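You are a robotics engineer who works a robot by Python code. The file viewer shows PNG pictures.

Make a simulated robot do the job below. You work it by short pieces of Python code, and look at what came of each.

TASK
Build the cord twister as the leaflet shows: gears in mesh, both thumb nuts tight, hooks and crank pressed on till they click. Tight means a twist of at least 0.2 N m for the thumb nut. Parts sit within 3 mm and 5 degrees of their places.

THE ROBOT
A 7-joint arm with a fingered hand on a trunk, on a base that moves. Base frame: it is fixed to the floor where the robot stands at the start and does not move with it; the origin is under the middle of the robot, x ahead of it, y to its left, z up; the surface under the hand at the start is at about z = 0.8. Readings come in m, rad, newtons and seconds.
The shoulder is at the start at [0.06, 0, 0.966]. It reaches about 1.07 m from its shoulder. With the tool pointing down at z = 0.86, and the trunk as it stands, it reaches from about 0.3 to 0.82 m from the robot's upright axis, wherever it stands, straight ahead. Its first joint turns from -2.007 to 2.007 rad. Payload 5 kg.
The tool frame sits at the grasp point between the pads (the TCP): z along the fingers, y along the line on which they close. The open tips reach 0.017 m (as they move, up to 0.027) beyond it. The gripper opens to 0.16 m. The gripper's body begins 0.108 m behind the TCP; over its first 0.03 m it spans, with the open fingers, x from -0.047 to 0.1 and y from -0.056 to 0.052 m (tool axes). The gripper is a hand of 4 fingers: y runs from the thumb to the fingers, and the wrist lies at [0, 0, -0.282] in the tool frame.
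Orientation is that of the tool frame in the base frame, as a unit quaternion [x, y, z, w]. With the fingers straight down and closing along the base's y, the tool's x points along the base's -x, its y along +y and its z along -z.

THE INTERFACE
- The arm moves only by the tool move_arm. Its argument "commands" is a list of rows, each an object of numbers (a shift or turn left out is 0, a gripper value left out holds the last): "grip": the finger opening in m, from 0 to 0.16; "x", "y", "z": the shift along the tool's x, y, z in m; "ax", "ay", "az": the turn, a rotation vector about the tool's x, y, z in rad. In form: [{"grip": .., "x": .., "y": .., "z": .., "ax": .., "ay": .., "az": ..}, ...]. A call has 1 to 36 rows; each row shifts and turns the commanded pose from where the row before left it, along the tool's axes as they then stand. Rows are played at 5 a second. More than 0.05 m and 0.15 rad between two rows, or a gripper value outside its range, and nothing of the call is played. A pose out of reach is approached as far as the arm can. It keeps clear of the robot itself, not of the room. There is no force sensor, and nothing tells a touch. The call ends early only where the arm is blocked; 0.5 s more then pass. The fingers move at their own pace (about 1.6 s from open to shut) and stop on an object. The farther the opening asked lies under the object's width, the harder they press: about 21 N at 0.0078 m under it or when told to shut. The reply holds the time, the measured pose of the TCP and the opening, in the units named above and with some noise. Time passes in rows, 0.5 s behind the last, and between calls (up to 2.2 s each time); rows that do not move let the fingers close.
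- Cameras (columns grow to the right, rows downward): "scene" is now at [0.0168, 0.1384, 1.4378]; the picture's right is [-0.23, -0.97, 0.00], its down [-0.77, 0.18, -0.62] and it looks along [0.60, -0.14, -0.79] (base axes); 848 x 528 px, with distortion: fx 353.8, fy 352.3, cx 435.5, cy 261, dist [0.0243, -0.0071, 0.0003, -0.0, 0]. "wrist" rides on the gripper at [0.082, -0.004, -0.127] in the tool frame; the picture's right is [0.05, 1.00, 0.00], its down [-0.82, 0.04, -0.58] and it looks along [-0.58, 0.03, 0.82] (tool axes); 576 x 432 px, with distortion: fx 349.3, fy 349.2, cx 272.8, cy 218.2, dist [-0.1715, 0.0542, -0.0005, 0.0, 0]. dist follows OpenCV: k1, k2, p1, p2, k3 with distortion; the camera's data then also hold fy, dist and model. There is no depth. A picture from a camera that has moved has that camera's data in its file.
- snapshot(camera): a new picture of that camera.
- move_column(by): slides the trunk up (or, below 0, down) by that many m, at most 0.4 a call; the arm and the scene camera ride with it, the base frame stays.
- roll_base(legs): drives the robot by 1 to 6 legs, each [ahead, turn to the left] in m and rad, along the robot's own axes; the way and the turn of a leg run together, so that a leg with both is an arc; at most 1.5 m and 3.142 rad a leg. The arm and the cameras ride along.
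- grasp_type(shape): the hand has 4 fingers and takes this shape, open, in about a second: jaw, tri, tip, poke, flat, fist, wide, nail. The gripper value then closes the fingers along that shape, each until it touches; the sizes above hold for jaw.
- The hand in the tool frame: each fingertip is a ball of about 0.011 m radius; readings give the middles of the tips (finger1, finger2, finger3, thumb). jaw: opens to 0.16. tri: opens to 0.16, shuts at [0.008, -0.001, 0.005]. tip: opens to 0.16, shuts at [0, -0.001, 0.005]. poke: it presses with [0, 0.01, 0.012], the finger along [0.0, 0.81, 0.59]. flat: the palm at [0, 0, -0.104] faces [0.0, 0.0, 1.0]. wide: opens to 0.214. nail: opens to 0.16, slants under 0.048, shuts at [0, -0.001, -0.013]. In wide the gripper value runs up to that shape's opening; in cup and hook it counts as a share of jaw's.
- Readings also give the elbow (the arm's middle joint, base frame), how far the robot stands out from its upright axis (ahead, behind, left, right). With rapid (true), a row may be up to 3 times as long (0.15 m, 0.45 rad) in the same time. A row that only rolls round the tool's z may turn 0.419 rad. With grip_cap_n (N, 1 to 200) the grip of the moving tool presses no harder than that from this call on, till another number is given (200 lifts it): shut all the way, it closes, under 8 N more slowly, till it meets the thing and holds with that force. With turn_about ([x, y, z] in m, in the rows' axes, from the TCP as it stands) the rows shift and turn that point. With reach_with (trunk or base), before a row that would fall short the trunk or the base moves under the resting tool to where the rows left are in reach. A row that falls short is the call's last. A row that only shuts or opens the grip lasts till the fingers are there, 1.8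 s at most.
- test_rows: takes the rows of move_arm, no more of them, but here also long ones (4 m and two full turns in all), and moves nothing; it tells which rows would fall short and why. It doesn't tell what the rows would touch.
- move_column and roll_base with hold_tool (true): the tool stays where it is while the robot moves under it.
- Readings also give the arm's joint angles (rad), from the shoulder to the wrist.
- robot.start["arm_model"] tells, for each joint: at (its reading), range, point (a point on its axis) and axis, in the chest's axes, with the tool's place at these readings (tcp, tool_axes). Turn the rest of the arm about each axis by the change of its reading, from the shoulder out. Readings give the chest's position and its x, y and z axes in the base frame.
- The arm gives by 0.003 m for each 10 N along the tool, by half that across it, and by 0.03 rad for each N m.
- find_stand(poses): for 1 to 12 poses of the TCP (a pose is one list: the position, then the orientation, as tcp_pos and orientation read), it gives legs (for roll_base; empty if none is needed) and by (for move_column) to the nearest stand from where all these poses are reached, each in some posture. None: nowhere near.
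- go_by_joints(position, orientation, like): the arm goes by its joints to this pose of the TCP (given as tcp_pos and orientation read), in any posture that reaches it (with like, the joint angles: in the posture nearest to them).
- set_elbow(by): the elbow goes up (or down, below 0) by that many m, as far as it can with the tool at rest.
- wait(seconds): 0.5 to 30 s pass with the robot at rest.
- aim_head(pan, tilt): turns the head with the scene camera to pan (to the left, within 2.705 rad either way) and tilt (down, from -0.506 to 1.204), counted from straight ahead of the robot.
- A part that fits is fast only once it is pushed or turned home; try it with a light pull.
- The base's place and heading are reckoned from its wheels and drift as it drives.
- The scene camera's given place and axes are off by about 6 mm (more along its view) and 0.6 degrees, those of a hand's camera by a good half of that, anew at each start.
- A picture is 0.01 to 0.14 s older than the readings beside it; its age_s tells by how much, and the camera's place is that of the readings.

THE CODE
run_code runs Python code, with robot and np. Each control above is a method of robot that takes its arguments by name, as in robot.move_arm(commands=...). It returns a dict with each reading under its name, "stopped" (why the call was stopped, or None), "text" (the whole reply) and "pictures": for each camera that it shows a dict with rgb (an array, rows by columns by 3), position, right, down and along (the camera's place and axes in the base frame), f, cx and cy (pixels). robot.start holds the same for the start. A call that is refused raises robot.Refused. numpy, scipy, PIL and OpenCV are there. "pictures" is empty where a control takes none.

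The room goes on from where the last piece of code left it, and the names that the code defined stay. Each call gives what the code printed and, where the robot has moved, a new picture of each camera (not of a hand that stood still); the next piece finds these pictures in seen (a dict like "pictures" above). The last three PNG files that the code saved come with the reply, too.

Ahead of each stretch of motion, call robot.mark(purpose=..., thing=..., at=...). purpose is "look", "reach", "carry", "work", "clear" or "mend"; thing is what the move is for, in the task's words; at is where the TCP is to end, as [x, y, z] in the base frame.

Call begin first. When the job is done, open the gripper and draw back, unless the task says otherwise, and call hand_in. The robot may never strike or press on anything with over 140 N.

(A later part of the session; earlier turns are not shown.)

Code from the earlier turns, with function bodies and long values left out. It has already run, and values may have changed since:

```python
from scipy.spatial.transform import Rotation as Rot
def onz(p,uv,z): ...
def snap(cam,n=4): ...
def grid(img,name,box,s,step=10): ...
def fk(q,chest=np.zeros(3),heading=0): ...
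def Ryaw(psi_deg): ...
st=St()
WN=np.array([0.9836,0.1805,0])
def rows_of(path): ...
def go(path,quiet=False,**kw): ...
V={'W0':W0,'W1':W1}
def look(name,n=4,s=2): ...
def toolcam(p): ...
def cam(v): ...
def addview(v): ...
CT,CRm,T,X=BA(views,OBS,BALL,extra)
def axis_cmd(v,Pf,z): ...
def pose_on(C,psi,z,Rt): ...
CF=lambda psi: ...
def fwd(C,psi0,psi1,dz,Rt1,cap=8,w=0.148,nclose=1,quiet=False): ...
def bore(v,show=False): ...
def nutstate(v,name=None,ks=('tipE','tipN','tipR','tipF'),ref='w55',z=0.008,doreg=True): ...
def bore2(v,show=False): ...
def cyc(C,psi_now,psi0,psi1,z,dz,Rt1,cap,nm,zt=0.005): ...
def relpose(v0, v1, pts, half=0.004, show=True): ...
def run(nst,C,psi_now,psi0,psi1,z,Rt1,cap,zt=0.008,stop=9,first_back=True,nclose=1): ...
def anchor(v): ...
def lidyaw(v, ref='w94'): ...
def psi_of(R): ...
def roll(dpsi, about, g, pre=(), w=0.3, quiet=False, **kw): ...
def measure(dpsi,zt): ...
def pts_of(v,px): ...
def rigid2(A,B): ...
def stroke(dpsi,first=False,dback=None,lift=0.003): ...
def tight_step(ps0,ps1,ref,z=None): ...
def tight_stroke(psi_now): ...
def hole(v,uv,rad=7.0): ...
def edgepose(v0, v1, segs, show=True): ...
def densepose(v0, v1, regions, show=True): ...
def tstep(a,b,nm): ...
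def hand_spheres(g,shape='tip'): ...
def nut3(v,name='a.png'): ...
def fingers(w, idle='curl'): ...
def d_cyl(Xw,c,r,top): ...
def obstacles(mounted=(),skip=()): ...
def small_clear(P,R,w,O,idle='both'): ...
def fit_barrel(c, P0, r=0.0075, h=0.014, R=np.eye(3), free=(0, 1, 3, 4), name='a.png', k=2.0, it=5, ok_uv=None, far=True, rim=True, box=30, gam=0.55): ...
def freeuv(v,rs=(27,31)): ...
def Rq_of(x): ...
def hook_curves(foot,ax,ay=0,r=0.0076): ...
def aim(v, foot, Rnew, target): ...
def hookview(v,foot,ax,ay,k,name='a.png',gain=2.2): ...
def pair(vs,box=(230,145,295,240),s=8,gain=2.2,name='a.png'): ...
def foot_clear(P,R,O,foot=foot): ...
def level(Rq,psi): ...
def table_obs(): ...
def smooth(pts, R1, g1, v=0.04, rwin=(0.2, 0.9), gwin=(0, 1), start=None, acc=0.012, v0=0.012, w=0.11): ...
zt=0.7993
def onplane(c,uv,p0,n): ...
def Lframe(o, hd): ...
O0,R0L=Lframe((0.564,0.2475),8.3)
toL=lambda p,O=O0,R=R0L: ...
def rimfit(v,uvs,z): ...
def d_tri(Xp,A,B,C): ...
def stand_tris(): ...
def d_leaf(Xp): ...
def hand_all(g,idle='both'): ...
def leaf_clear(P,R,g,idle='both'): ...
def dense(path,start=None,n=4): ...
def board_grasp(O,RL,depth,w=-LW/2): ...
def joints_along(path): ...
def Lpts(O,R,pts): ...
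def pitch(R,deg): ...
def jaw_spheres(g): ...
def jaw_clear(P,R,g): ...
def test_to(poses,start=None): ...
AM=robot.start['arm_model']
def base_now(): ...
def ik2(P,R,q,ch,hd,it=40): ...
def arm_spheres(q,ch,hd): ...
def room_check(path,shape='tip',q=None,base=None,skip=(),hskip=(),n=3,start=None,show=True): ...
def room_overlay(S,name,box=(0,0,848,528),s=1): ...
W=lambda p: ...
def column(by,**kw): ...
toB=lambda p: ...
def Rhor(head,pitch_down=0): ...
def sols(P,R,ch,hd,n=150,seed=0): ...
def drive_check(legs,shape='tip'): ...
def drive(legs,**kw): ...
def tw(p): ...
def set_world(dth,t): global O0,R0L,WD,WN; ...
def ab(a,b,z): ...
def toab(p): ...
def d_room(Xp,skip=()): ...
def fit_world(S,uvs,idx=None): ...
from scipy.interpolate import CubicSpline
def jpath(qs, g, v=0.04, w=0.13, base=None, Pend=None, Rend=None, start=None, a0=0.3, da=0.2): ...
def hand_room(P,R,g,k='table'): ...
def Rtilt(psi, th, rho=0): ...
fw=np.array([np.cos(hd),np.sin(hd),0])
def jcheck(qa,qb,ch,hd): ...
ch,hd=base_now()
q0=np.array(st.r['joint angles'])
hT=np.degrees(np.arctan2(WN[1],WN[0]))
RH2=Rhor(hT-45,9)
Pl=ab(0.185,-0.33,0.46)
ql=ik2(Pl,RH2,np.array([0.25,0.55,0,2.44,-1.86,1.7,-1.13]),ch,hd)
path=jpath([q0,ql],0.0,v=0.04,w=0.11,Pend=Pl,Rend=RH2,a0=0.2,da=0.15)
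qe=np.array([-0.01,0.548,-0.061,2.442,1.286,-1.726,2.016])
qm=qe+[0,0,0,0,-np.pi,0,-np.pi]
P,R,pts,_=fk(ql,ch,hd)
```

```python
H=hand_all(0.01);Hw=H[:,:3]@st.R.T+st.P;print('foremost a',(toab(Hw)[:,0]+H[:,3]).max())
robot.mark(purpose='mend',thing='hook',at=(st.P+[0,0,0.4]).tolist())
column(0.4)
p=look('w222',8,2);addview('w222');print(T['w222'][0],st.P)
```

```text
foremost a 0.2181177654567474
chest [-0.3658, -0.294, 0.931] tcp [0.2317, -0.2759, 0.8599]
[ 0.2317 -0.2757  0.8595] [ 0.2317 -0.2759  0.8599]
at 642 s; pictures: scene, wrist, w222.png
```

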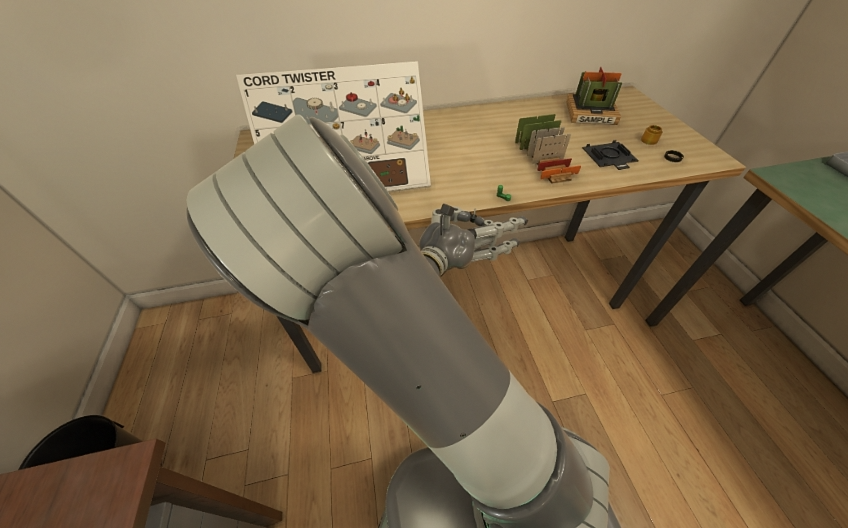

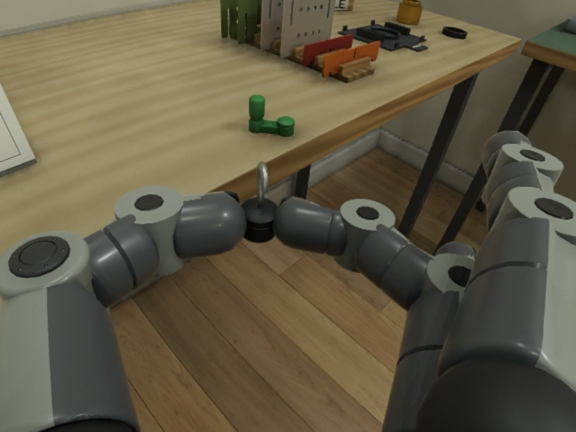

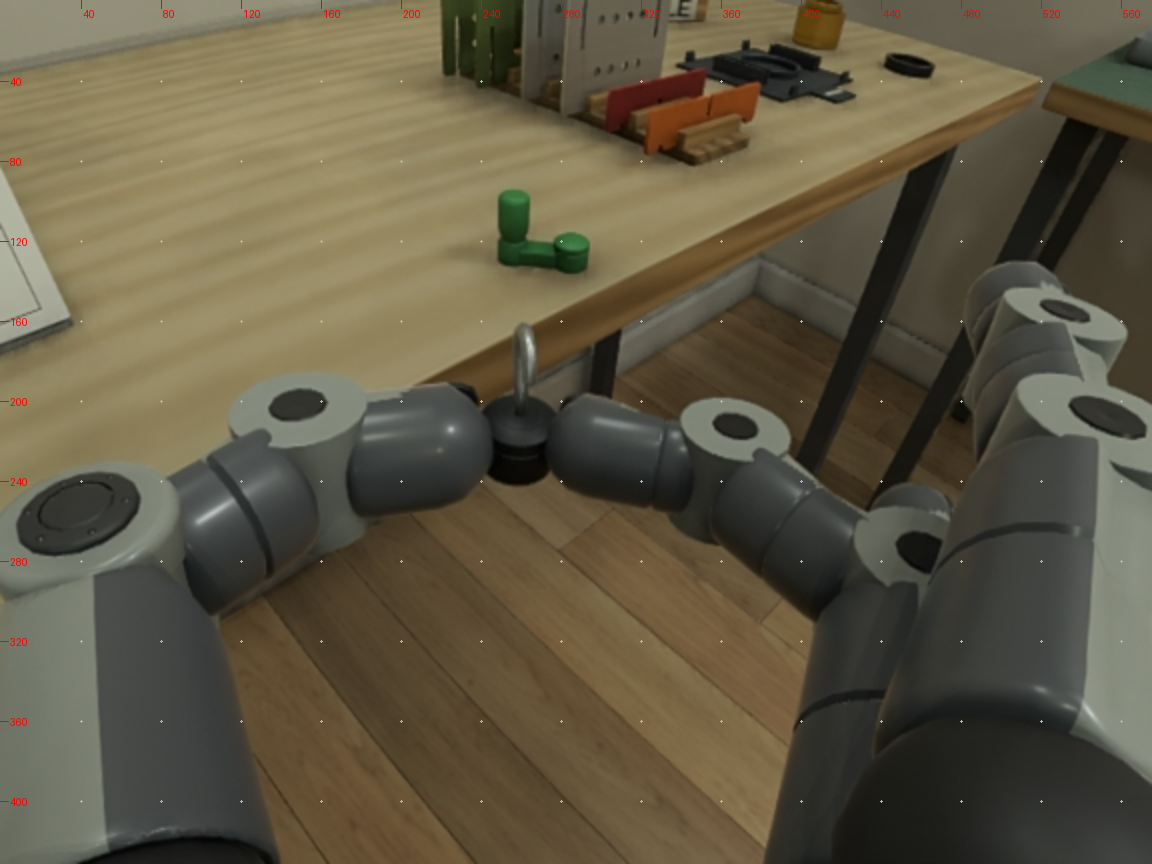

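```python
c=cam('w222')
print('edge',np.round(toab(onz(c,np.array([(215,190.5),(300,144.5),(400,96),(519,39)],float),zt)),4))
print('crank feet',toab(onz(c,(256,132.5),zt)),toab(onz(c,(285.5,136.5),zt)))
print('leaf corner',toab(onz(c,(36,162),zt)),toab(Lpts(O0,R0L,[(-0.194,-0.42,0.0)])))
tc=toolcam(V['w222']);axh=np.array([0.987,0,-0.159]);Rt=np.c_[[0.159,0,0.987],np.cross(axh,[0.159,0,0.987]),axh]
xh=fit_barrel(tc,np.array([-0.008,-0.002,-0.0066]),r=0.00762,h=0.0118,R=Rt,free=(0,1,6),name='a.png',box=50,k=2,rim=False,ok_uv=lambda uv:(abs(uv[:,0]-259)<14)&~((abs(uv[:,0]-260)<5)&(uv[:,1]<210)))
print(np.round(T['w222'][1]@axh,3))
```

```text
edge [[ 0.2671 -0.3607  0.7993]
 [ 0.2689 -0.4529  0.7993]
 [ 0.2667 -0.6237  0.7993]
 [ 0.263  -1.1509  0.7993]]
crank feet [ 0.3078 -0.4373  0.7993] [ 0.2861 -0.4527  0.7993]
leaf corner [ 0.3965 -0.2716  0.7993] [[ 0.3902 -0.271   0.7993]]
foot mm [-8.1  -2.16 -6.6 ] r 7.62 h 11.8 tilt deg [ 0. -4.] n [20, 14] rms 0.08
[-0.003  0.001  1.   ]
at 642 s; pictures: a.png
```

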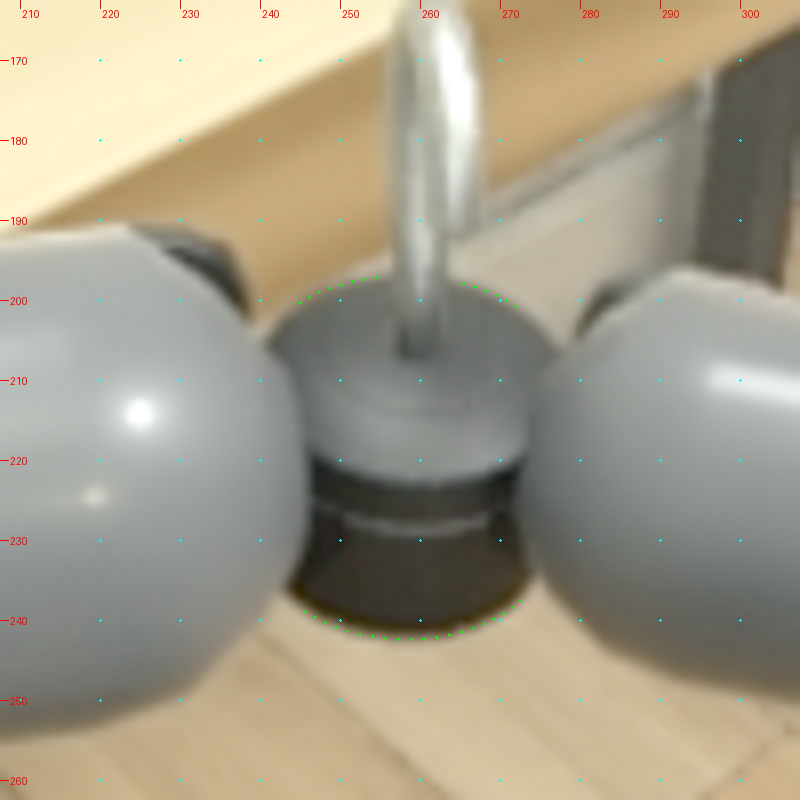

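```python
spotH=ab(0.309,-0.335,zt)
Pd=spotH+[0,0,0.0128]
path=smooth([ab(0.26,-0.333,0.853),ab(0.30,-0.335,0.832),Pd],RH2,0.0,v=0.02,acc=0.003,v0=0.0025)
print(len(path));room_check(path,'tip')
H=hand_all(0.01,'curl')
for P_,R_,g_ in path[-9:]:
    Y=toab(H[:,:3]@R_.T+P_);d=np.hypot(np.maximum(0.268-Y[:,0],0),np.maximum(Y[:,2]-zt,0))-H[:,3];i=d.argmin();print(np.round(toab(P_),4),round(d.min()*1e3,1),np.round(H[i],3))
```

```text
14
{'hand-table': (0, 13), 'hand-leaf': (62, 13), 'arm-table': (99, 13)} 
 q end [-0.75  0.83 -0.65  2.05 -2.17  0.99 -2.  ] min [-0.96  0.55 -0.73  2.05 -2.24  0.98 -2.04] max [-0.75  0.83 -0.65  2.42 -2.17  1.14 -2.  ] elbow [-0.11 -0.05  1.17]
[ 0.2386 -0.3319  0.857 ] 46.3 [ 0.    -0.018  0.004  0.012]
[ 0.2562 -0.3328  0.8539] 41.5 [ 0.    -0.018  0.004  0.012]
[ 0.2734 -0.3337  0.8488] 36.3 [ 0.    -0.018  0.004  0.012]
[ 0.2875 -0.3345  0.842 ] 29.6 [ 0.    -0.018  0.004  0.012]
[ 0.2979 -0.3349  0.8342] 21.8 [ 0.    -0.018  0.004  0.012]
[ 0.3041 -0.3351  0.826 ] 13.6 [ 0.    -0.018  0.004  0.012]
[ 0.307  -0.3351  0.819 ] 6.6 [ 0.    -0.018  0.004  0.012]
[ 0.3084 -0.335   0.8143] 1.8 [ 0.    -0.018  0.004  0.012]
[ 0.309  -0.335   0.8121] -0.3 [ 0.    -0.018  0.004  0.012]
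at 642 s; pictures: none, as the robot has not moved
```

```python
robot.mark(purpose='mend',thing='hook',at=Pd.tolist())
go(path)
p=look('w223',10,2);addview('w223');print(T['w223'][0],T['w223'][0][2]-zt,st.r['fingertips'])
im=(255*(p['rgb']/255.)**0.55).astype(np.uint8)
grid(im,'z1.png',(100,150,400,330),4,step=20)
```

```text
t 646.2 cmd [ 0.3546 -0.2579  0.8121] err mm [-0.1 -1.  -1.4] rot err [-0.0023 -0.001   0.0023] open 0.0087 q [-0.752, 0.833, -0.658, 2.051, -2.173, 0.981, -1.991] chest [-0.3658, -0.294, 0.931]
[ 0.3546 -0.2586  0.812 ] 0.012704151713252232 [[0.0307, 0.1, 0.0018], [-0.0004, 0.0129, -0.0121], [-0.0304, 0.1003, 0.0013], [0.0005, -0.0197, -0.0137]]
at 646 s; pictures: scene, wrist, w223.png, z1.png
```

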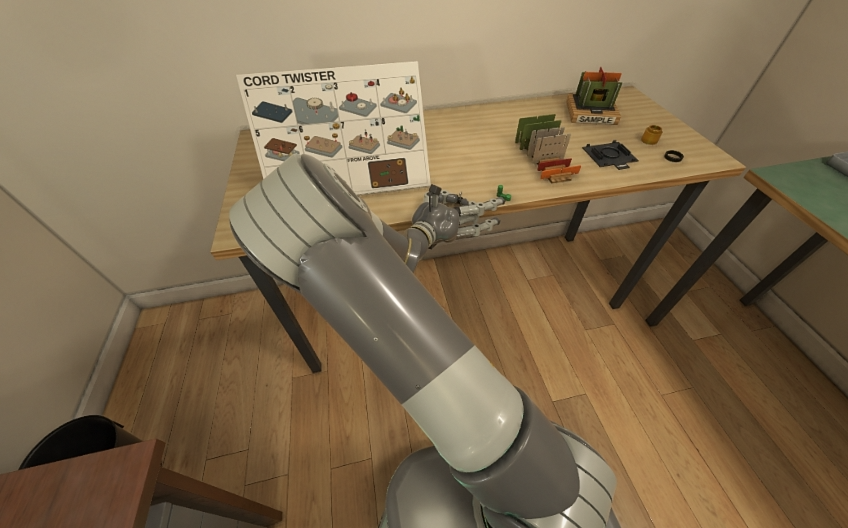

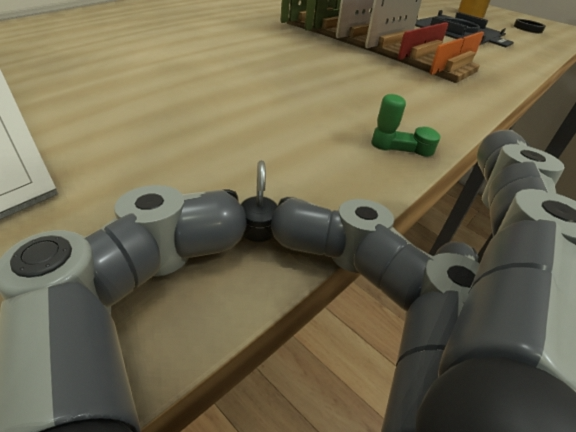

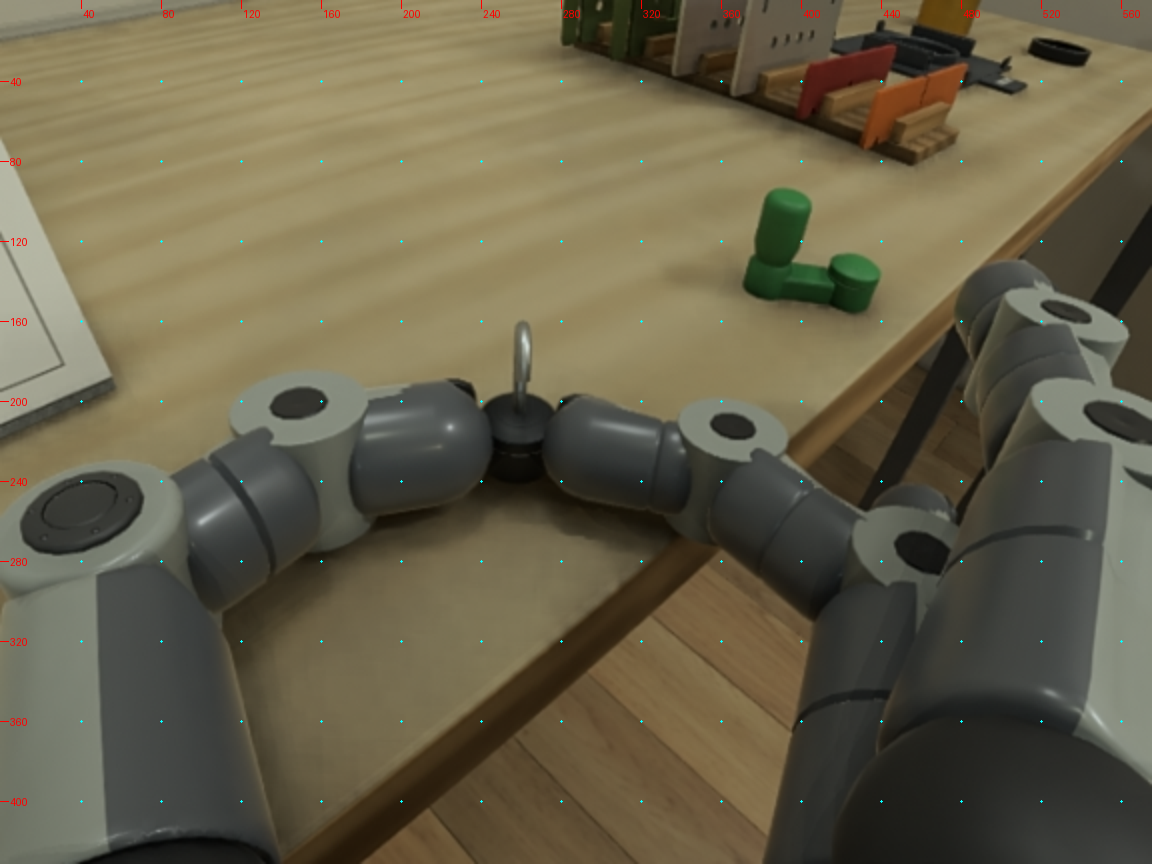

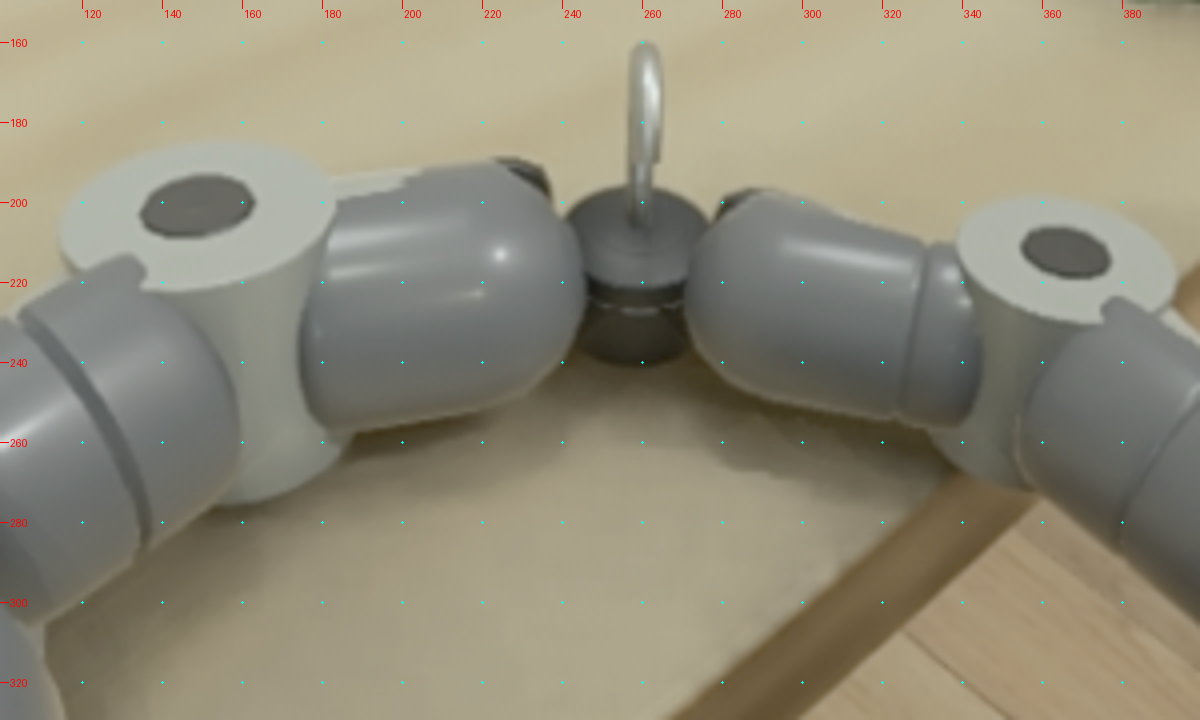

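```python
P1=st.P+[0,0,-0.0012]
go([(P1,st.R,0.0)],quiet=True)
robot.mark(purpose='clear',thing='hook',at=P1.tolist())
go([(P1,st.R,0.026)],grip_cap_n=200)
p=look('w224',8,2);addview('w224');print(T['w224'][0],st.r['fingertips'])
```

```text
t 648.4 cmd [ 0.3546 -0.2579  0.8109] err mm [ 0.4  0.6 -0. ] rot err [-0.0008 -0.0015  0.0035] open 0.0288 q [-0.75, 0.834, -0.656, 2.049, -2.173, 0.981, -1.99] chest [-0.3658, -0.294, 0.931]
[ 0.3547 -0.2581  0.811 ] [[0.0306, 0.1212, -0.0122], [-0.0001, 0.0243, -0.0124], [-0.03, 0.1248, -0.0136], [0.0002, -0.0295, -0.0149]]
at 648 s; pictures: scene, wrist, w224.png
```

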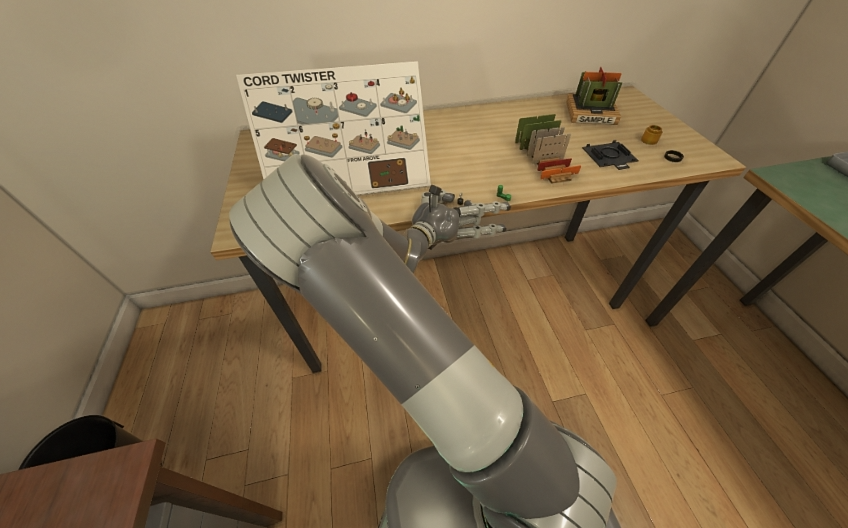

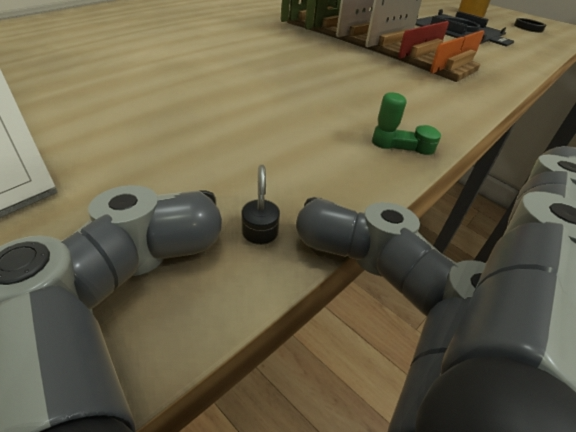

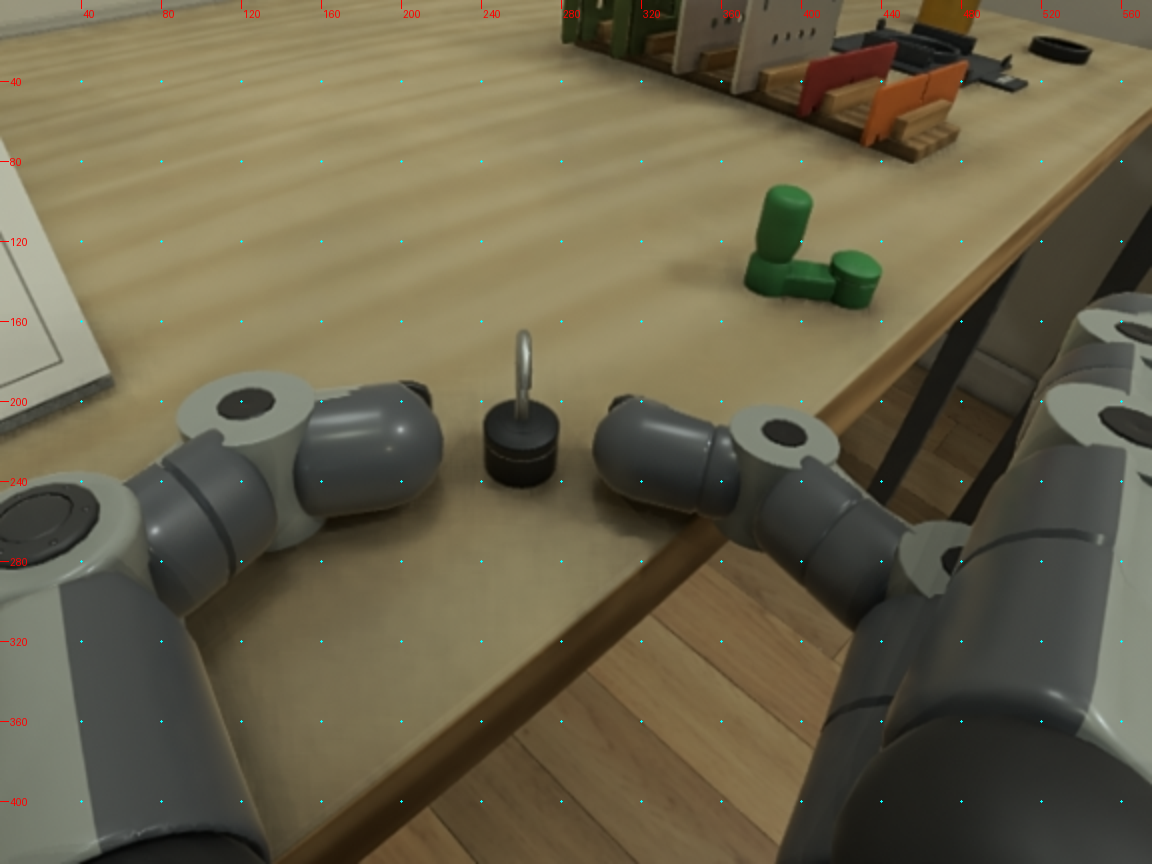

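```python
c=cam('w224')
f0=onz(c,(260,231),zt)
xh=fit_barrel(c,f0,r=0.00765,h=0.0118,free=(0,1,3,4),name='a.png',box=50,k=3,rim=True,ok_uv=lambda uv:~((abs(uv[:,0]-261)<5)&(uv[:,1]<210)))
footH=xh[:3].copy();print(toab(footH))
print({k:np.round(toab(v),4) for k,v in X.items()})
```

```text
foot mm [ 352.43 -254.84  799.3 ] r 7.84 h 11.86 tilt deg [0. 0.] n [33, 28, 21] rms 0.11
[ 0.3074 -0.3316  0.7993]
{'nut1': array([ 0.6733, -0.1129,  0.813 ]), 'pinC': array([0.7154, 0.0126, 0.8193]), 'pinN': array([0.6832, 0.0296, 0.8193]), 'pinE': array([ 0.7167, -0.0238,  0.8192]), 'pinF': array([0.7462, 0.032 , 0.8193]), 'studF': array([ 0.7584, -0.0201,  0.8424]), 'studN': array([0.6723, 0.0986, 0.8423]), 'pinionRtip': array([ 0.6323, -0.4872,  0.8283]), 'pinionLtip': array([0.7058, 0.199 , 0.8353]), 'white': array([ 0.6983, -0.3476,  0.8083]), 'icon': array([ 0.5403, -0.1689,  1.0263]), 'tip': array([ 0.5387, -0.2688,  1.0385]), 'wg0': array([ 0.7205, -0.3537,  0.8094]), 'wg1': array([ 0.7043, -0.3247,  0.8089]), 'wg2': array([ 0.6757, -0.3414,  0.8077]), 'wg3': array([ 0.6917, -0.3702,  0.8089]), 'pinR': array([0.7134, 0.0646, 0.8193]), 't0': array([0.6634, 0.0227, 0.8119]), 't1': array([0.6639, 0.0013, 0.8119]), 't2': array([ 0.6649, -0.028 ,  0.8119]), 'wc': array([0.7153, 0.0126, 0.822 ]), 'rc': array([0.7134, 0.0649, 0.822 ]), 'tipF': array([0.7464, 0.0317, 0.8443]), 'tipR': array([0.7134, 0.0648, 0.8441]), 'tipE': array([ 0.7169, -0.024 ,  0.8443]), 'tipN': array([0.6832, 0.0293, 0.8442])}
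at 648 s; pictures: a.png
```

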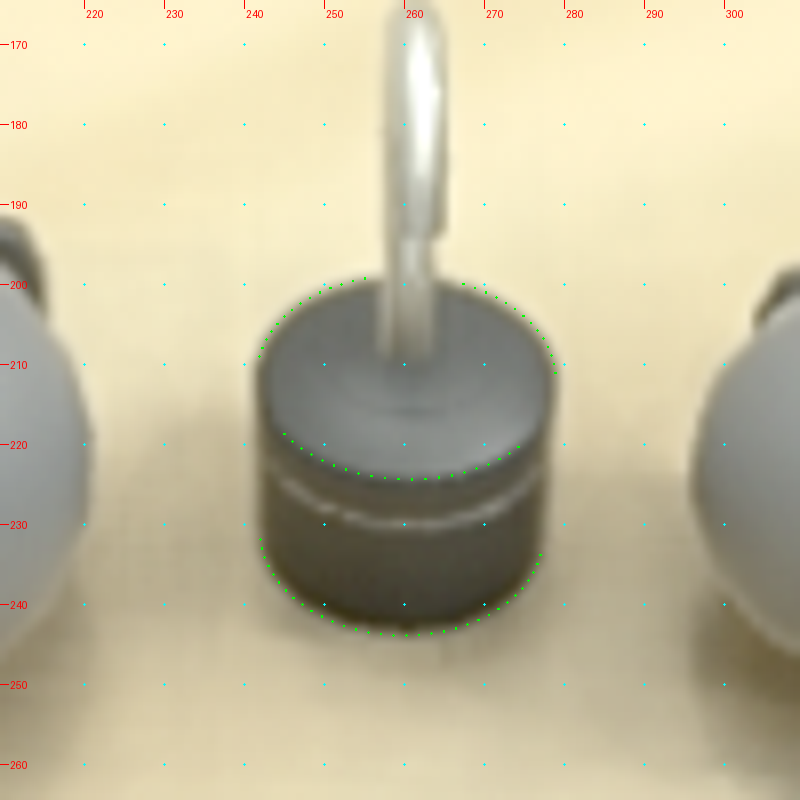

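```python
print('N')
for psi in range(-180,180,10):
    R=Ryaw(psi);P=X['tipN']*[1,1,0]+[0,0,0.8525];O=obstacles(('E','F'),('N',))
    a=small_clear(P,R,0.0155,O);b=small_clear(P,R,0.028,O);l=min(leaf_clear(P+[0,0,dz],R,0.02) for dz in (0,0.03,0.06));l2=min(leaf_clear(P+[0,0,dz],R,0.02) for dz in np.arange(0,0.3,0.02))
    P=X['tipR']*[1,1,0]+[0,0,0.8525];O=obstacles(('E','F','N'),('R',))
    a2=small_clear(P,R,0.0155,O);b2=small_clear(P,R,0.025,O);l3=min(leaf_clear(P+[0,0,dz],R,0.02) for dz in (0,0.03,0.06));l4=min(leaf_clear(P+[0,0,dz],R,0.02) for dz in np.arange(0,0.3,0.02))
    print(psi,'N: %.1f %s | %.1f %s | leaf %.0f %.0f'%(a[0]*1e3,a[1],b[0]*1e3,b[1],l*1e3,l2*1e3),'   R: %.1f %s | %.1f %s | leaf %.0f %.0f'%(a2[0]*1e3,a2[1],b2[0]*1e3,b2[1],l3*1e3,l4*1e3))
print(np.round(toab(Lpts(O0,R0L,[(0,0,0),(-0.036,0,0.27),(-0.194,0,0),(0,-0.42,0),(-0.036,-0.42,0.27),(-0.194,-0.42,0)])),3))
```

```text
N
-180 N: 12.7 hubR | 9.9 hubR | leaf 50 50    R: -5.5 hookE | -5.5 hookE | leaf 73 73
-170 N: 11.8 knob | 12.7 knob | leaf 49 49    R: -2.3 nutF | -2.3 nutF | leaf 78 78
-160 N: 8.0 knob | 6.5 wireE | leaf 50 50    R: -5.3 nutF | -5.3 nutF | leaf 79 79
-150 N: 2.5 wireE | -0.9 wireE | leaf 53 53    R: -7.5 hookE | -7.5 hookE | leaf 82 82
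-140 N: -2.6 nutF | -5.2 wireE | leaf 57 57    R: -6.4 wireF | -7.0 wireF | leaf 86 86
-130 N: -5.3 nutF | -6.1 knob | leaf 63 63    R: -12.4 wireF | -12.4 wireF | leaf 92 92
-120 N: -6.3 knob | -10.1 knob | leaf 61 59    R: -12.4 wireF | -12.4 wireF | leaf 91 88
-110 N: -7.5 knob | -10.1 knob | leaf 55 54    R: -7.7 wireF | -8.6 wireF | leaf 89 82
-100 N: -7.3 knob | -10.1 knob | leaf 52 49    R: -11.7 wall | -11.7 wall | leaf 83 78
-90 N: -6.0 knob | -9.3 knob | leaf 51 47    R: -12.7 wall | -12.7 wall | leaf 79 76
-80 N: -3.2 knob | -5.1 wireF | leaf 53 46    R: -9.9 wall | -9.9 wall | leaf 77 75
-70 N: 0.2 wireF | -4.1 wireF | leaf 58 47    R: -12.5 wall | -12.5 wall | leaf 77 76
-60 N: 4.5 wireF | 1.6 wireF | leaf 62 50    R: -12.2 wall | -12.2 wall | leaf 80 79
-50 N: 9.2 knob | 7.1 hubR | leaf 51 48    R: -8.0 wall | -8.0 wall | leaf 79 77
-40 N: 7.5 stubR | 4.1 stubR | leaf 40 36    R: -11.4 wireN | -13.6 wireN | leaf 67 65
-30 N: 6.4 stubR | 2.7 stubR | leaf 30 25    R: -14.2 wireN | -14.6 wireN | leaf 57 54
-20 N: 7.2 stubR | 3.8 stubR | leaf 23 17    R: -11.9 wireN | -14.3 wireN | leaf 49 46
-10 N: 9.8 stubR | 6.6 hubR | leaf 18 11    R: -6.4 wireN | -7.3 wireN | leaf 44 40
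0 N: 6.6 nutN | 6.6 nutN | leaf 15 8    R: 0.1 wireN | 0.1 wireN | leaf 41 37
10 N: 8.3 nutN | 8.3 nutN | leaf 15 8    R: 4.8 knob | 1.0 knob | leaf 41 37
20 N: 6.2 knob | 4.6 wireE | leaf 17 10    R: 4.6 wireF | 1.3 knob | leaf 43 39
30 N: 1.2 wireE | -1.9 wireE | leaf 21 15    R: -2.0 wireF | -2.4 wireF | leaf 48 44
40 N: -1.6 wireE | -5.2 wireE | leaf 28 18    R: -8.3 wireF | -9.7 wireF | leaf 48 48
50 N: -4.8 knob | -7.0 knob | leaf 24 4    R: -13.2 wireF | -14.6 wireF | leaf 40 33
60 N: -7.1 knob | -10.7 knob | leaf 9 -8    R: -13.7 wireF | -14.6 wireF | leaf 36 21
70 N: -8.4 leaf | -12.5 knob | leaf -8 -12    R: -9.5 wireF | -11.2 wireF | leaf 34 13
80 N: -8.0 knob | -12.5 knob | leaf -2 -12    R: -3.3 wireF | -3.8 wireF | leaf 17 9
90 N: -6.6 knob | -9.8 knob | leaf 10 -12    R: 2.6 leaf | 2.6 leaf | leaf 3 3
100 N: -11.7 leaf | -11.7 leaf | leaf -12 -13    R: 9.9 wireF | 10.6 wireF | leaf 18 11
110 N: -0.8 wireF | -4.4 wireF | leaf 4 -12    R: 10.9 wireN | 10.9 hookN | leaf 12 8
120 N: 3.0 wireF | 0.3 wireF | leaf 21 -13    R: 3.9 wireN | 4.3 wireN | leaf 7 7
130 N: 7.3 knob | 5.6 hubR | leaf 32 -14    R: -3.3 wireN | -3.4 wireN | leaf 23 14
140 N: 8.9 hubR | 2.8 hubR | leaf 32 -6    R: -10.0 wireN | -11.3 wireN | leaf 37 23
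150 N: 9.0 stubR | 3.6 stubR | leaf 32 7    R: -12.4 wireN | -12.4 wireN | leaf 42 36
160 N: 8.9 hubR | 2.8 hubR | leaf 34 22    R: -10.8 wireN | -12.2 wireN | leaf 50 50
170 N: 9.9 hubR | 5.1 hubR | leaf 40 40    R: -4.7 wireE | -4.7 wireE | leaf 61 61
[[ 0.599  0.142  0.799]
 [ 0.563  0.143  1.069]
 [ 0.406  0.149  0.799]
 [ 0.584 -0.278  0.799]
 [ 0.548 -0.277  1.069]
 [ 0.39  -0.271  0.799]]
at 648 s; pictures: none, as the robot has not moved
```

```python
psiH=hT-45-180;RHk=Ryaw(psiH);print(psiH,np.round(RHk,2))
P0=st.P.copy();Phov=footH*[1,1,0]+[0,0,0.90]
path=smooth([P0-0.016*st.R[:,2]+[0,0,0.016],P0-0.032*st.R[:,2]+[0,0,0.052],Phov],RHk,0.03,v=0.012,rwin=(0.1,1),acc=0.003,v0=0.003,w=0.13)
print(len(path));m,qe=room_check(path,'tip')
def part_clear(path,start=None,idle='both',parts=None):
    best=(9,)
    for i,(P,R,g) in enumerate(dense(path,start,3)):
        S=hand_all(g,idle);Xw=S[:,:3]@R.T+P
        for k,o in parts.items():
            d=(d_cyl(Xw,*o)-S[:,3]).min()
            if d<best[0]: best=(d,k,i//3)
    return best
crH=ab(0.3125,-0.4425,zt);crB=ab(0.2925,-0.4585,zt)
parts={'hook':(footH,0.008,zt+0.012),'wire':(footH,0.0075,zt+0.034),'handle':(crH,0.007,zt+0.034),'hub':(crB,0.008,zt+0.014)}
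print(part_clear(path[2:],start=path[1],parts=parts))
for p_ in path[:8]: print(np.round((footH+[0,0,0.034]-p_[0])@p_[1],3),np.round((footH+[0,0,0.012]-p_[0])@p_[1],3))
print(robot.test_rows(commands=rows_of(path))['text'])
```

```text
-214.01325258300184 [[ 0.83 -0.56  0.  ]
 [-0.56 -0.83  0.  ]
 [ 0.    0.   -1.  ]]
19
{'hand-table': (-1, 0), 'hand-leaf': (53, 0), 'arm-table': (99, 0), 'hand-kit': (134, 18)} 
 q end [ 0.12  0.65 -0.07  1.1  -0.46  1.66 -4.6 ] min [-0.77  0.36 -0.66  1.1  -2.17  0.62 -4.6 ] max [ 0.12  0.83 -0.07  2.08 -0.44  1.66 -2.  ] elbow [-0.04 -0.26  1.21]
(np.float64(0.004422765557403455), 'wire', 0)
[ 0.021 -0.001 -0.006] [-0.001 -0.001 -0.002]
[ 0.018 -0.001 -0.003] [-0.003 -0.001  0.001]
[ 0.015 -0.001  0.001] [-0.007 -0.001  0.005]
[ 0.011 -0.001  0.006] [-0.011 -0.001  0.01 ]
[ 0.007 -0.001  0.011] [-0.014 -0.001  0.017]
[ 0.004 -0.001  0.016] [-0.016 -0.001  0.024]
[ 0.002 -0.001  0.021] [-0.017 -0.001  0.031]
[ 0.002 -0.001  0.027] [-0.017 -0.001  0.039]
would fall short: row 10, 11, 12, 13, 14, 15, 16, 17 (row 10: joint 7 at its end (1 is at the shoulder); short by 0.006 m and 0.105 rad; another posture of the arm reaches the last pose; with reach_with the robot looks for a place from which the rows are in reach)
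fingertips at the last pose, as now bent (base frame): [[0.309, -0.373, 0.912], [0.339, -0.275, 0.912], [0.258, -0.341, 0.914], [0.369, -0.231, 0.914]]
at 648 s; pictures: scene, wrist
```

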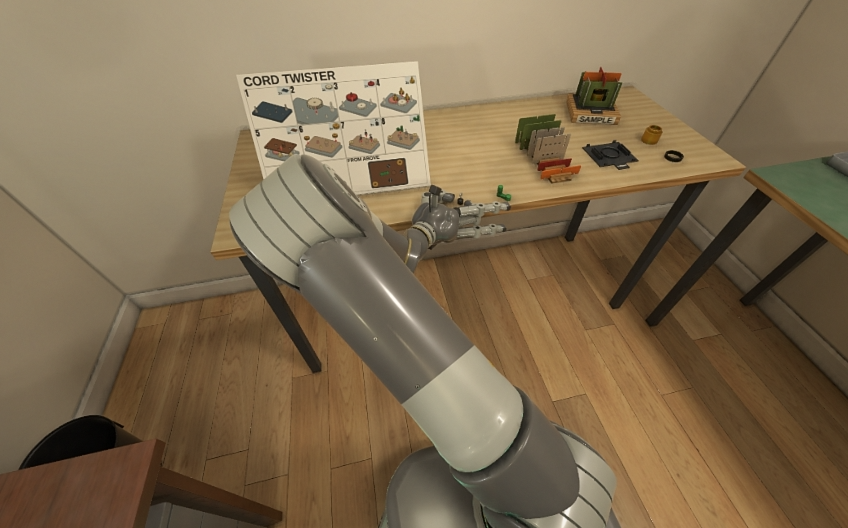

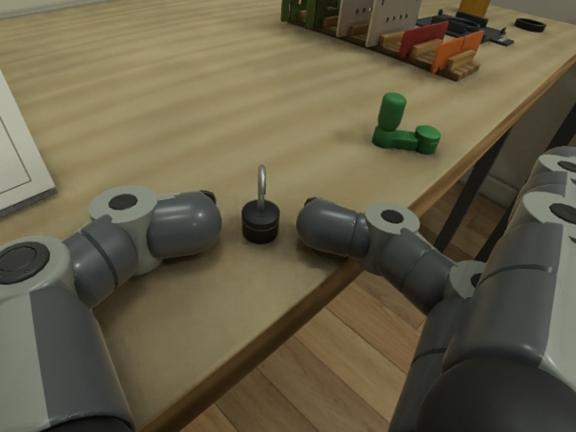

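```python
ch,hd=base_now();q0=np.array(st.r['joint angles'])
psiH=5;RHk=Ryaw(psiH)
Phov=footH*[1,1,0]+[0,0,0.895]
qh=ik2(Phov,RHk,np.array([0.12,0.65,-0.07,1.1,-0.46,1.66,-2.1]),ch,hd);print(np.round(qh,2))
Pu=P0-0.03*st.R[:,2]+[0,0,0.05];qu=ik2(Pu,st.R,q0,ch,hd)
for t in np.linspace(0,1,9):
    q=qu*(1-t)+qh*t;P,R,pts,_=fk(q,ch,hd);print(round(t,2),np.round(toab(P),3),np.round(R[:,2],2),np.round(R[:,0],2))
```

```text
[ 0.13  0.65 -0.06  1.11 -0.46  1.65 -2.13]
0.0 [ 0.288 -0.314  0.866] [ 0.82 -0.55 -0.16] [ 0.13 -0.09  0.99]
0.12 [ 0.29  -0.353  0.878] [ 0.7  -0.69 -0.17] [-0.06 -0.29  0.96]
0.25 [ 0.282 -0.386  0.879] [ 0.55 -0.8  -0.24] [-0.26 -0.43  0.86]
0.38 [ 0.27  -0.408  0.87 ] [ 0.38 -0.85 -0.36] [-0.46 -0.51  0.72]
0.5 [ 0.26  -0.416  0.857] [ 0.22 -0.83 -0.52] [-0.65 -0.52  0.56]
0.62 [ 0.256 -0.409  0.845] [ 0.08 -0.72 -0.69] [-0.8  -0.46  0.39]
0.75 [ 0.263 -0.388  0.843] [-0.01 -0.53 -0.85] [-0.91 -0.36  0.23]
0.88 [ 0.281 -0.361  0.857] [-0.03 -0.28 -0.96] [-0.97 -0.23  0.1 ]
1.0 [ 0.307 -0.332  0.895] [ 0.  0. -1.] [-1.   -0.09 -0.  ]
at 648 s; pictures: none, as the robot has not moved
```

```python
def two_stage(pts,R1,g1,nlead,v=0.015,w=0.13,lead=(0.003,0.004)):
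    # position runs ahead at first; the turn eases in after nlead rows
    rv=Rot.from_matrix(st.R.T@R1).as_rotvec();ang=np.linalg.norm(rv);n=2
    while True:
        i=np.arange(n);stp=np.minimum(np.minimum(0.03+0.03*i,0.03+0.03*i[::-1]),w)
        if stp.sum()>=ang: break
        n+=1
    fr=np.r_[np.zeros(nlead),np.cumsum(stp)/stp.sum()];N=len(fr)
    Q=np.array([st.P,*pts]);d=np.r_[0,np.cumsum(np.linalg.norm(np.diff(Q,axis=0),axis=1)**0.5)]
    C=CubicSpline(d,Q,bc_type='natural')(np.linspace(0,d[-1],600));L=np.r_[0,np.cumsum(np.linalg.norm(np.diff(C,axis=0),axis=1))]
    i=np.arange(N);sp=np.minimum(np.minimum(lead[0]+lead[1]*i,v),1)*np.clip(1.25-i/(N*0.55),0.12,1);s=np.cumsum(sp)/sp.sum()
    return [(np.array([np.interp(a*L[-1],L,C[:,k]) for k in range(3)]),st.R@Rot.from_rotvec(rv*f).as_matrix(),st.g+(g1-st.g)*a) for a,f in zip(s,fr)]
path=two_stage([P0-0.018*st.R[:,2]+[0,0,0.022],P0-0.03*st.R[:,2]+[0,0,0.06],Phov+[0,0,0.005]],RHk,0.03,3)
print(len(path));m,qe=room_check(path,'tip')
print(part_clear(path[3:],start=path[2],parts=parts))
for p_ in path[:10]: print(np.round(toab(p_[0]),3),np.round((footH+[0,0,0.034]-p_[0])@p_[1],3),np.round((footH+[0,0,0.012]-p_[0])@p_[1],3))
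m,qe=room_check(path[4:],'tip',start=path[3],q=ik2(*path[3][:2],q0,ch,hd))
print(robot.test_rows(commands=rows_of(path))['text'])
```

```text
27
{'hand-table': (-1, 0), 'hand-leaf': (53, 0), 'arm-table': (99, 0)} 
 q end [-0.04  0.67 -0.36  1.1  -0.28  1.68 -2.25] min [-0.79  0.66 -0.66  1.07 -2.17  0.98 -2.59] max [-0.04  0.83 -0.36  2.07 -0.28  1.73 -2.  ] elbow [-0.04 -0.23  1.21]
(np.float64(0.004679012321170871), 'wire', 0)
[ 0.308 -0.334  0.812] [ 0.02  -0.001 -0.006] [-0.001 -0.001 -0.002]
[ 0.306 -0.332  0.816] [ 0.017 -0.001 -0.002] [-0.005 -0.001  0.001]
[ 0.303 -0.329  0.822] [ 0.012 -0.001  0.003] [-0.01  -0.001  0.007]
[ 0.299 -0.325  0.83 ] [ 0.005 -0.002  0.01 ] [-0.017 -0.001  0.014]
[ 0.295 -0.321  0.838] [-0.002 -0.002  0.016] [-0.024 -0.001  0.02 ]
[ 0.292 -0.318  0.846] [-0.009 -0.003  0.022] [-0.03  -0.     0.026]
[ 0.29  -0.316  0.854] [-0.015 -0.003  0.027] [-0.036  0.001  0.032]
[ 0.288 -0.315  0.861] [-0.021 -0.003  0.031] [-0.042  0.003  0.037]
[ 0.288 -0.314  0.868] [-0.027 -0.001  0.035] [-0.046  0.005  0.042]
[ 0.288 -0.314  0.875] [-0.031  0.001  0.038] [-0.05   0.009  0.046]
{'hand-table': (21, 0), 'hand-leaf': (66, 0), 'arm-table': (113, 2)} 
 q end [-0.04  0.68 -0.36  1.1  -0.28  1.68 -2.25] min [-0.79  0.66 -0.66  1.07 -2.08  0.99 -2.59] max [-0.04  0.77 -0.36  2.06 -0.28  1.73 -2.08] elbow [-0.04 -0.23  1.21]
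every row is in reach
fingertips at the last pose, as now bent (base frame): [[0.311, -0.136, 0.911], [0.35, -0.231, 0.912], [0.371, -0.129, 0.913], [0.355, -0.284, 0.915]]
at 648 s; pictures: scene, wrist
```

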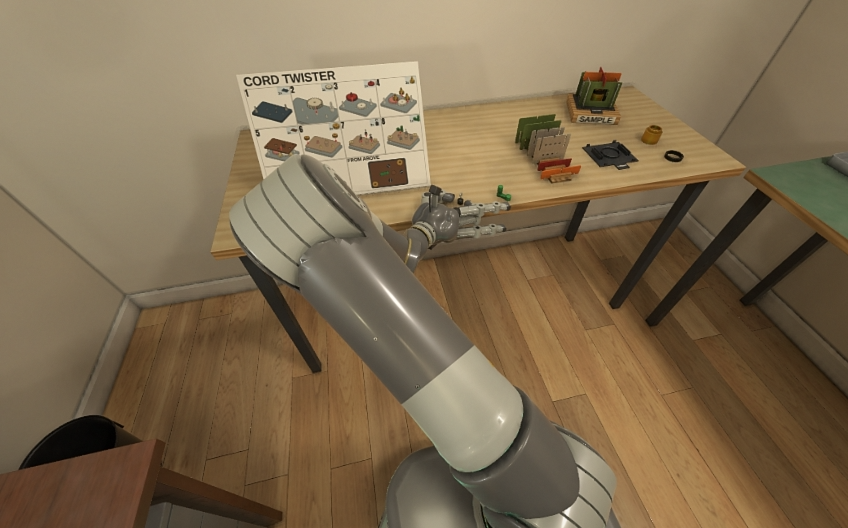

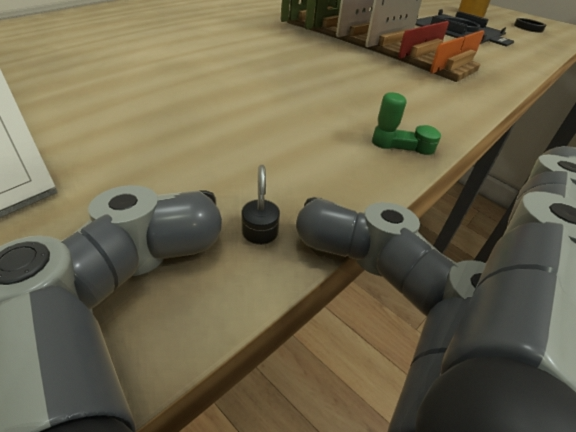

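```python
ok=True
for k,o in parts.items():
    d=part_clear(path[8:],start=path[7],parts={k:o});print(d);ok&=d[0]>0.015
if ok:
    robot.mark(purpose='reach',thing='hook',at=path[-1][0].tolist())
    go(path)
    p=look('w225',6,2);addview('w225')
```

```text
(np.float64(0.04304897503732766), 'hook', 0)
(np.float64(0.02745293118820955), 'wire', 0)
(np.float64(0.08165212077566104), 'handle', 18)
(np.float64(0.10671804808417776), 'hub', 18)
t 654.1 cmd [ 0.3524 -0.2548  0.9   ] err mm [-0.7  0.   0. ] rot err [ 0.0022 -0.0039  0.0048] open 0.0295 q [-0.031, 0.668, -0.346, 1.108, -0.29, 1.67, -2.246] chest [-0.3659, -0.2941, 0.931]
at 654 s; pictures: scene, wrist, w225.png
```

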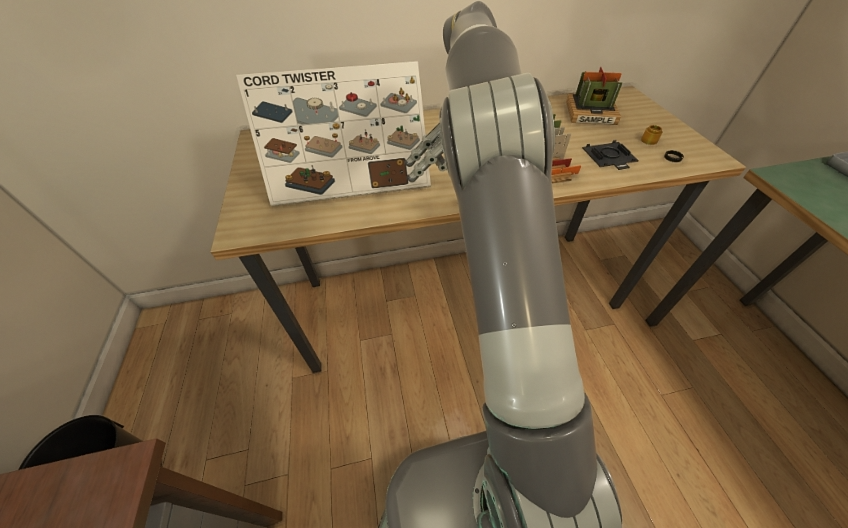

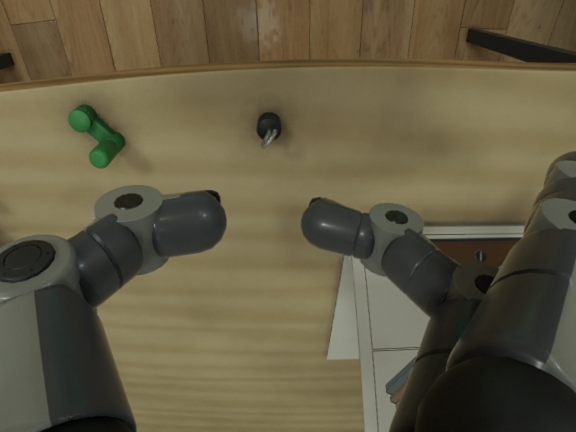

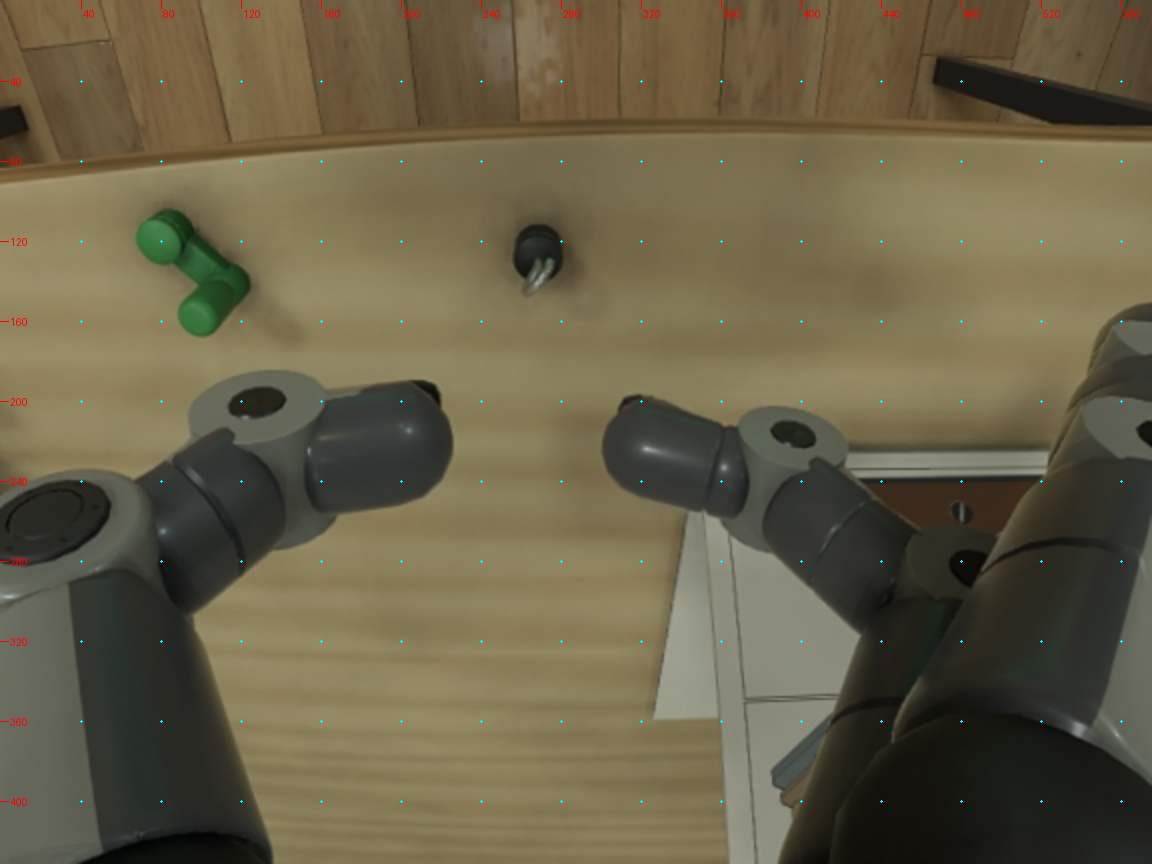

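```python
c=cam('w225')
xh=fit_barrel(c,footH,r=0.00765,h=0.0118,free=(0,1,3,4),name=None,box=30,k=4,rim=False,ok_uv=lambda uv:~((abs(uv[:,0]-268)<9)&(uv[:,1]>132)))
print('hook',toab(xh[:3]),'leaflet rear right',toab(onz(c,(327,359),zt+0.002)),toab(Lpts(O0,R0L,[(0,-0.42,0)])))
print('hub top',toab(onz(c,(79.5,120),zt+0.013)),'handle top',toab(onz(c,(98,158),zt+0.034)))
robot.mark(purpose='reach',thing='hook',at=(xh[:3]+[0,0,0.0188]).tolist())
r=robot.grasp_type(shape='tip');st.r=r;st.g=0.16
footH=xh[:3].copy()
Ph=aim('w225',np.array([0,-0.0015,0.0188]),RHk,footH)+[0,0,0.04]
path=smooth([Ph],RHk,0.028,v=0.008,acc=0.003,v0=0.003,gwin=(0,0.6));print(len(path),Ph)
room_check(path,'tip');print(part_clear(path,parts=parts))
go(path)
p=look('w226',10,2);addview('w226');print(st.r['fingertips'])
```

```text
foot mm [ 351.59 -253.5   799.3 ] r 7.93 h 11.31 tilt deg [0. 0.] n [33, 16] rms 0.07
hook [ 0.3069 -0.3302  0.7993] leaflet rear right [ 0.5859 -0.2784  0.8013] [[ 0.584  -0.2781  0.7993]]
hub top [ 0.2908 -0.454   0.8123] handle top [ 0.3097 -0.4371  0.8333]
7 [ 0.3518 -0.2525  0.8583]
{'hand-table': (39, 6), 'hand-leaf': (51, 6), 'hand-kit': (118, 0)} 
 q end [-0.04  0.69 -0.34  1.18 -0.24  1.55 -2.2 ] min [-0.04  0.67 -0.35  1.1  -0.29  1.55 -2.24] max [-0.03  0.69 -0.34  1.18 -0.24  1.68 -2.2 ] elbow [-0.04 -0.23  1.21]
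(np.float64(0.014252642670463413), 'wire', 6)
t 656.9 cmd [ 0.3518 -0.2525  0.8583] err mm [-0.8  0.2  0.4] rot err [ 0.0002 -0.004   0.0068] open 0.0648 q [-0.035, 0.682, -0.33, 1.192, -0.241, 1.545, -2.197] chest [-0.3658, -0.2941, 0.931]
[[0.0305, 0.1248, -0.0159], [0.0002, 0.0351, 0.0069], [-0.0298, 0.1258, -0.0147], [-0.0002, -0.0521, 0.0048]]
at 658 s; pictures: scene, wrist, w226.png
```

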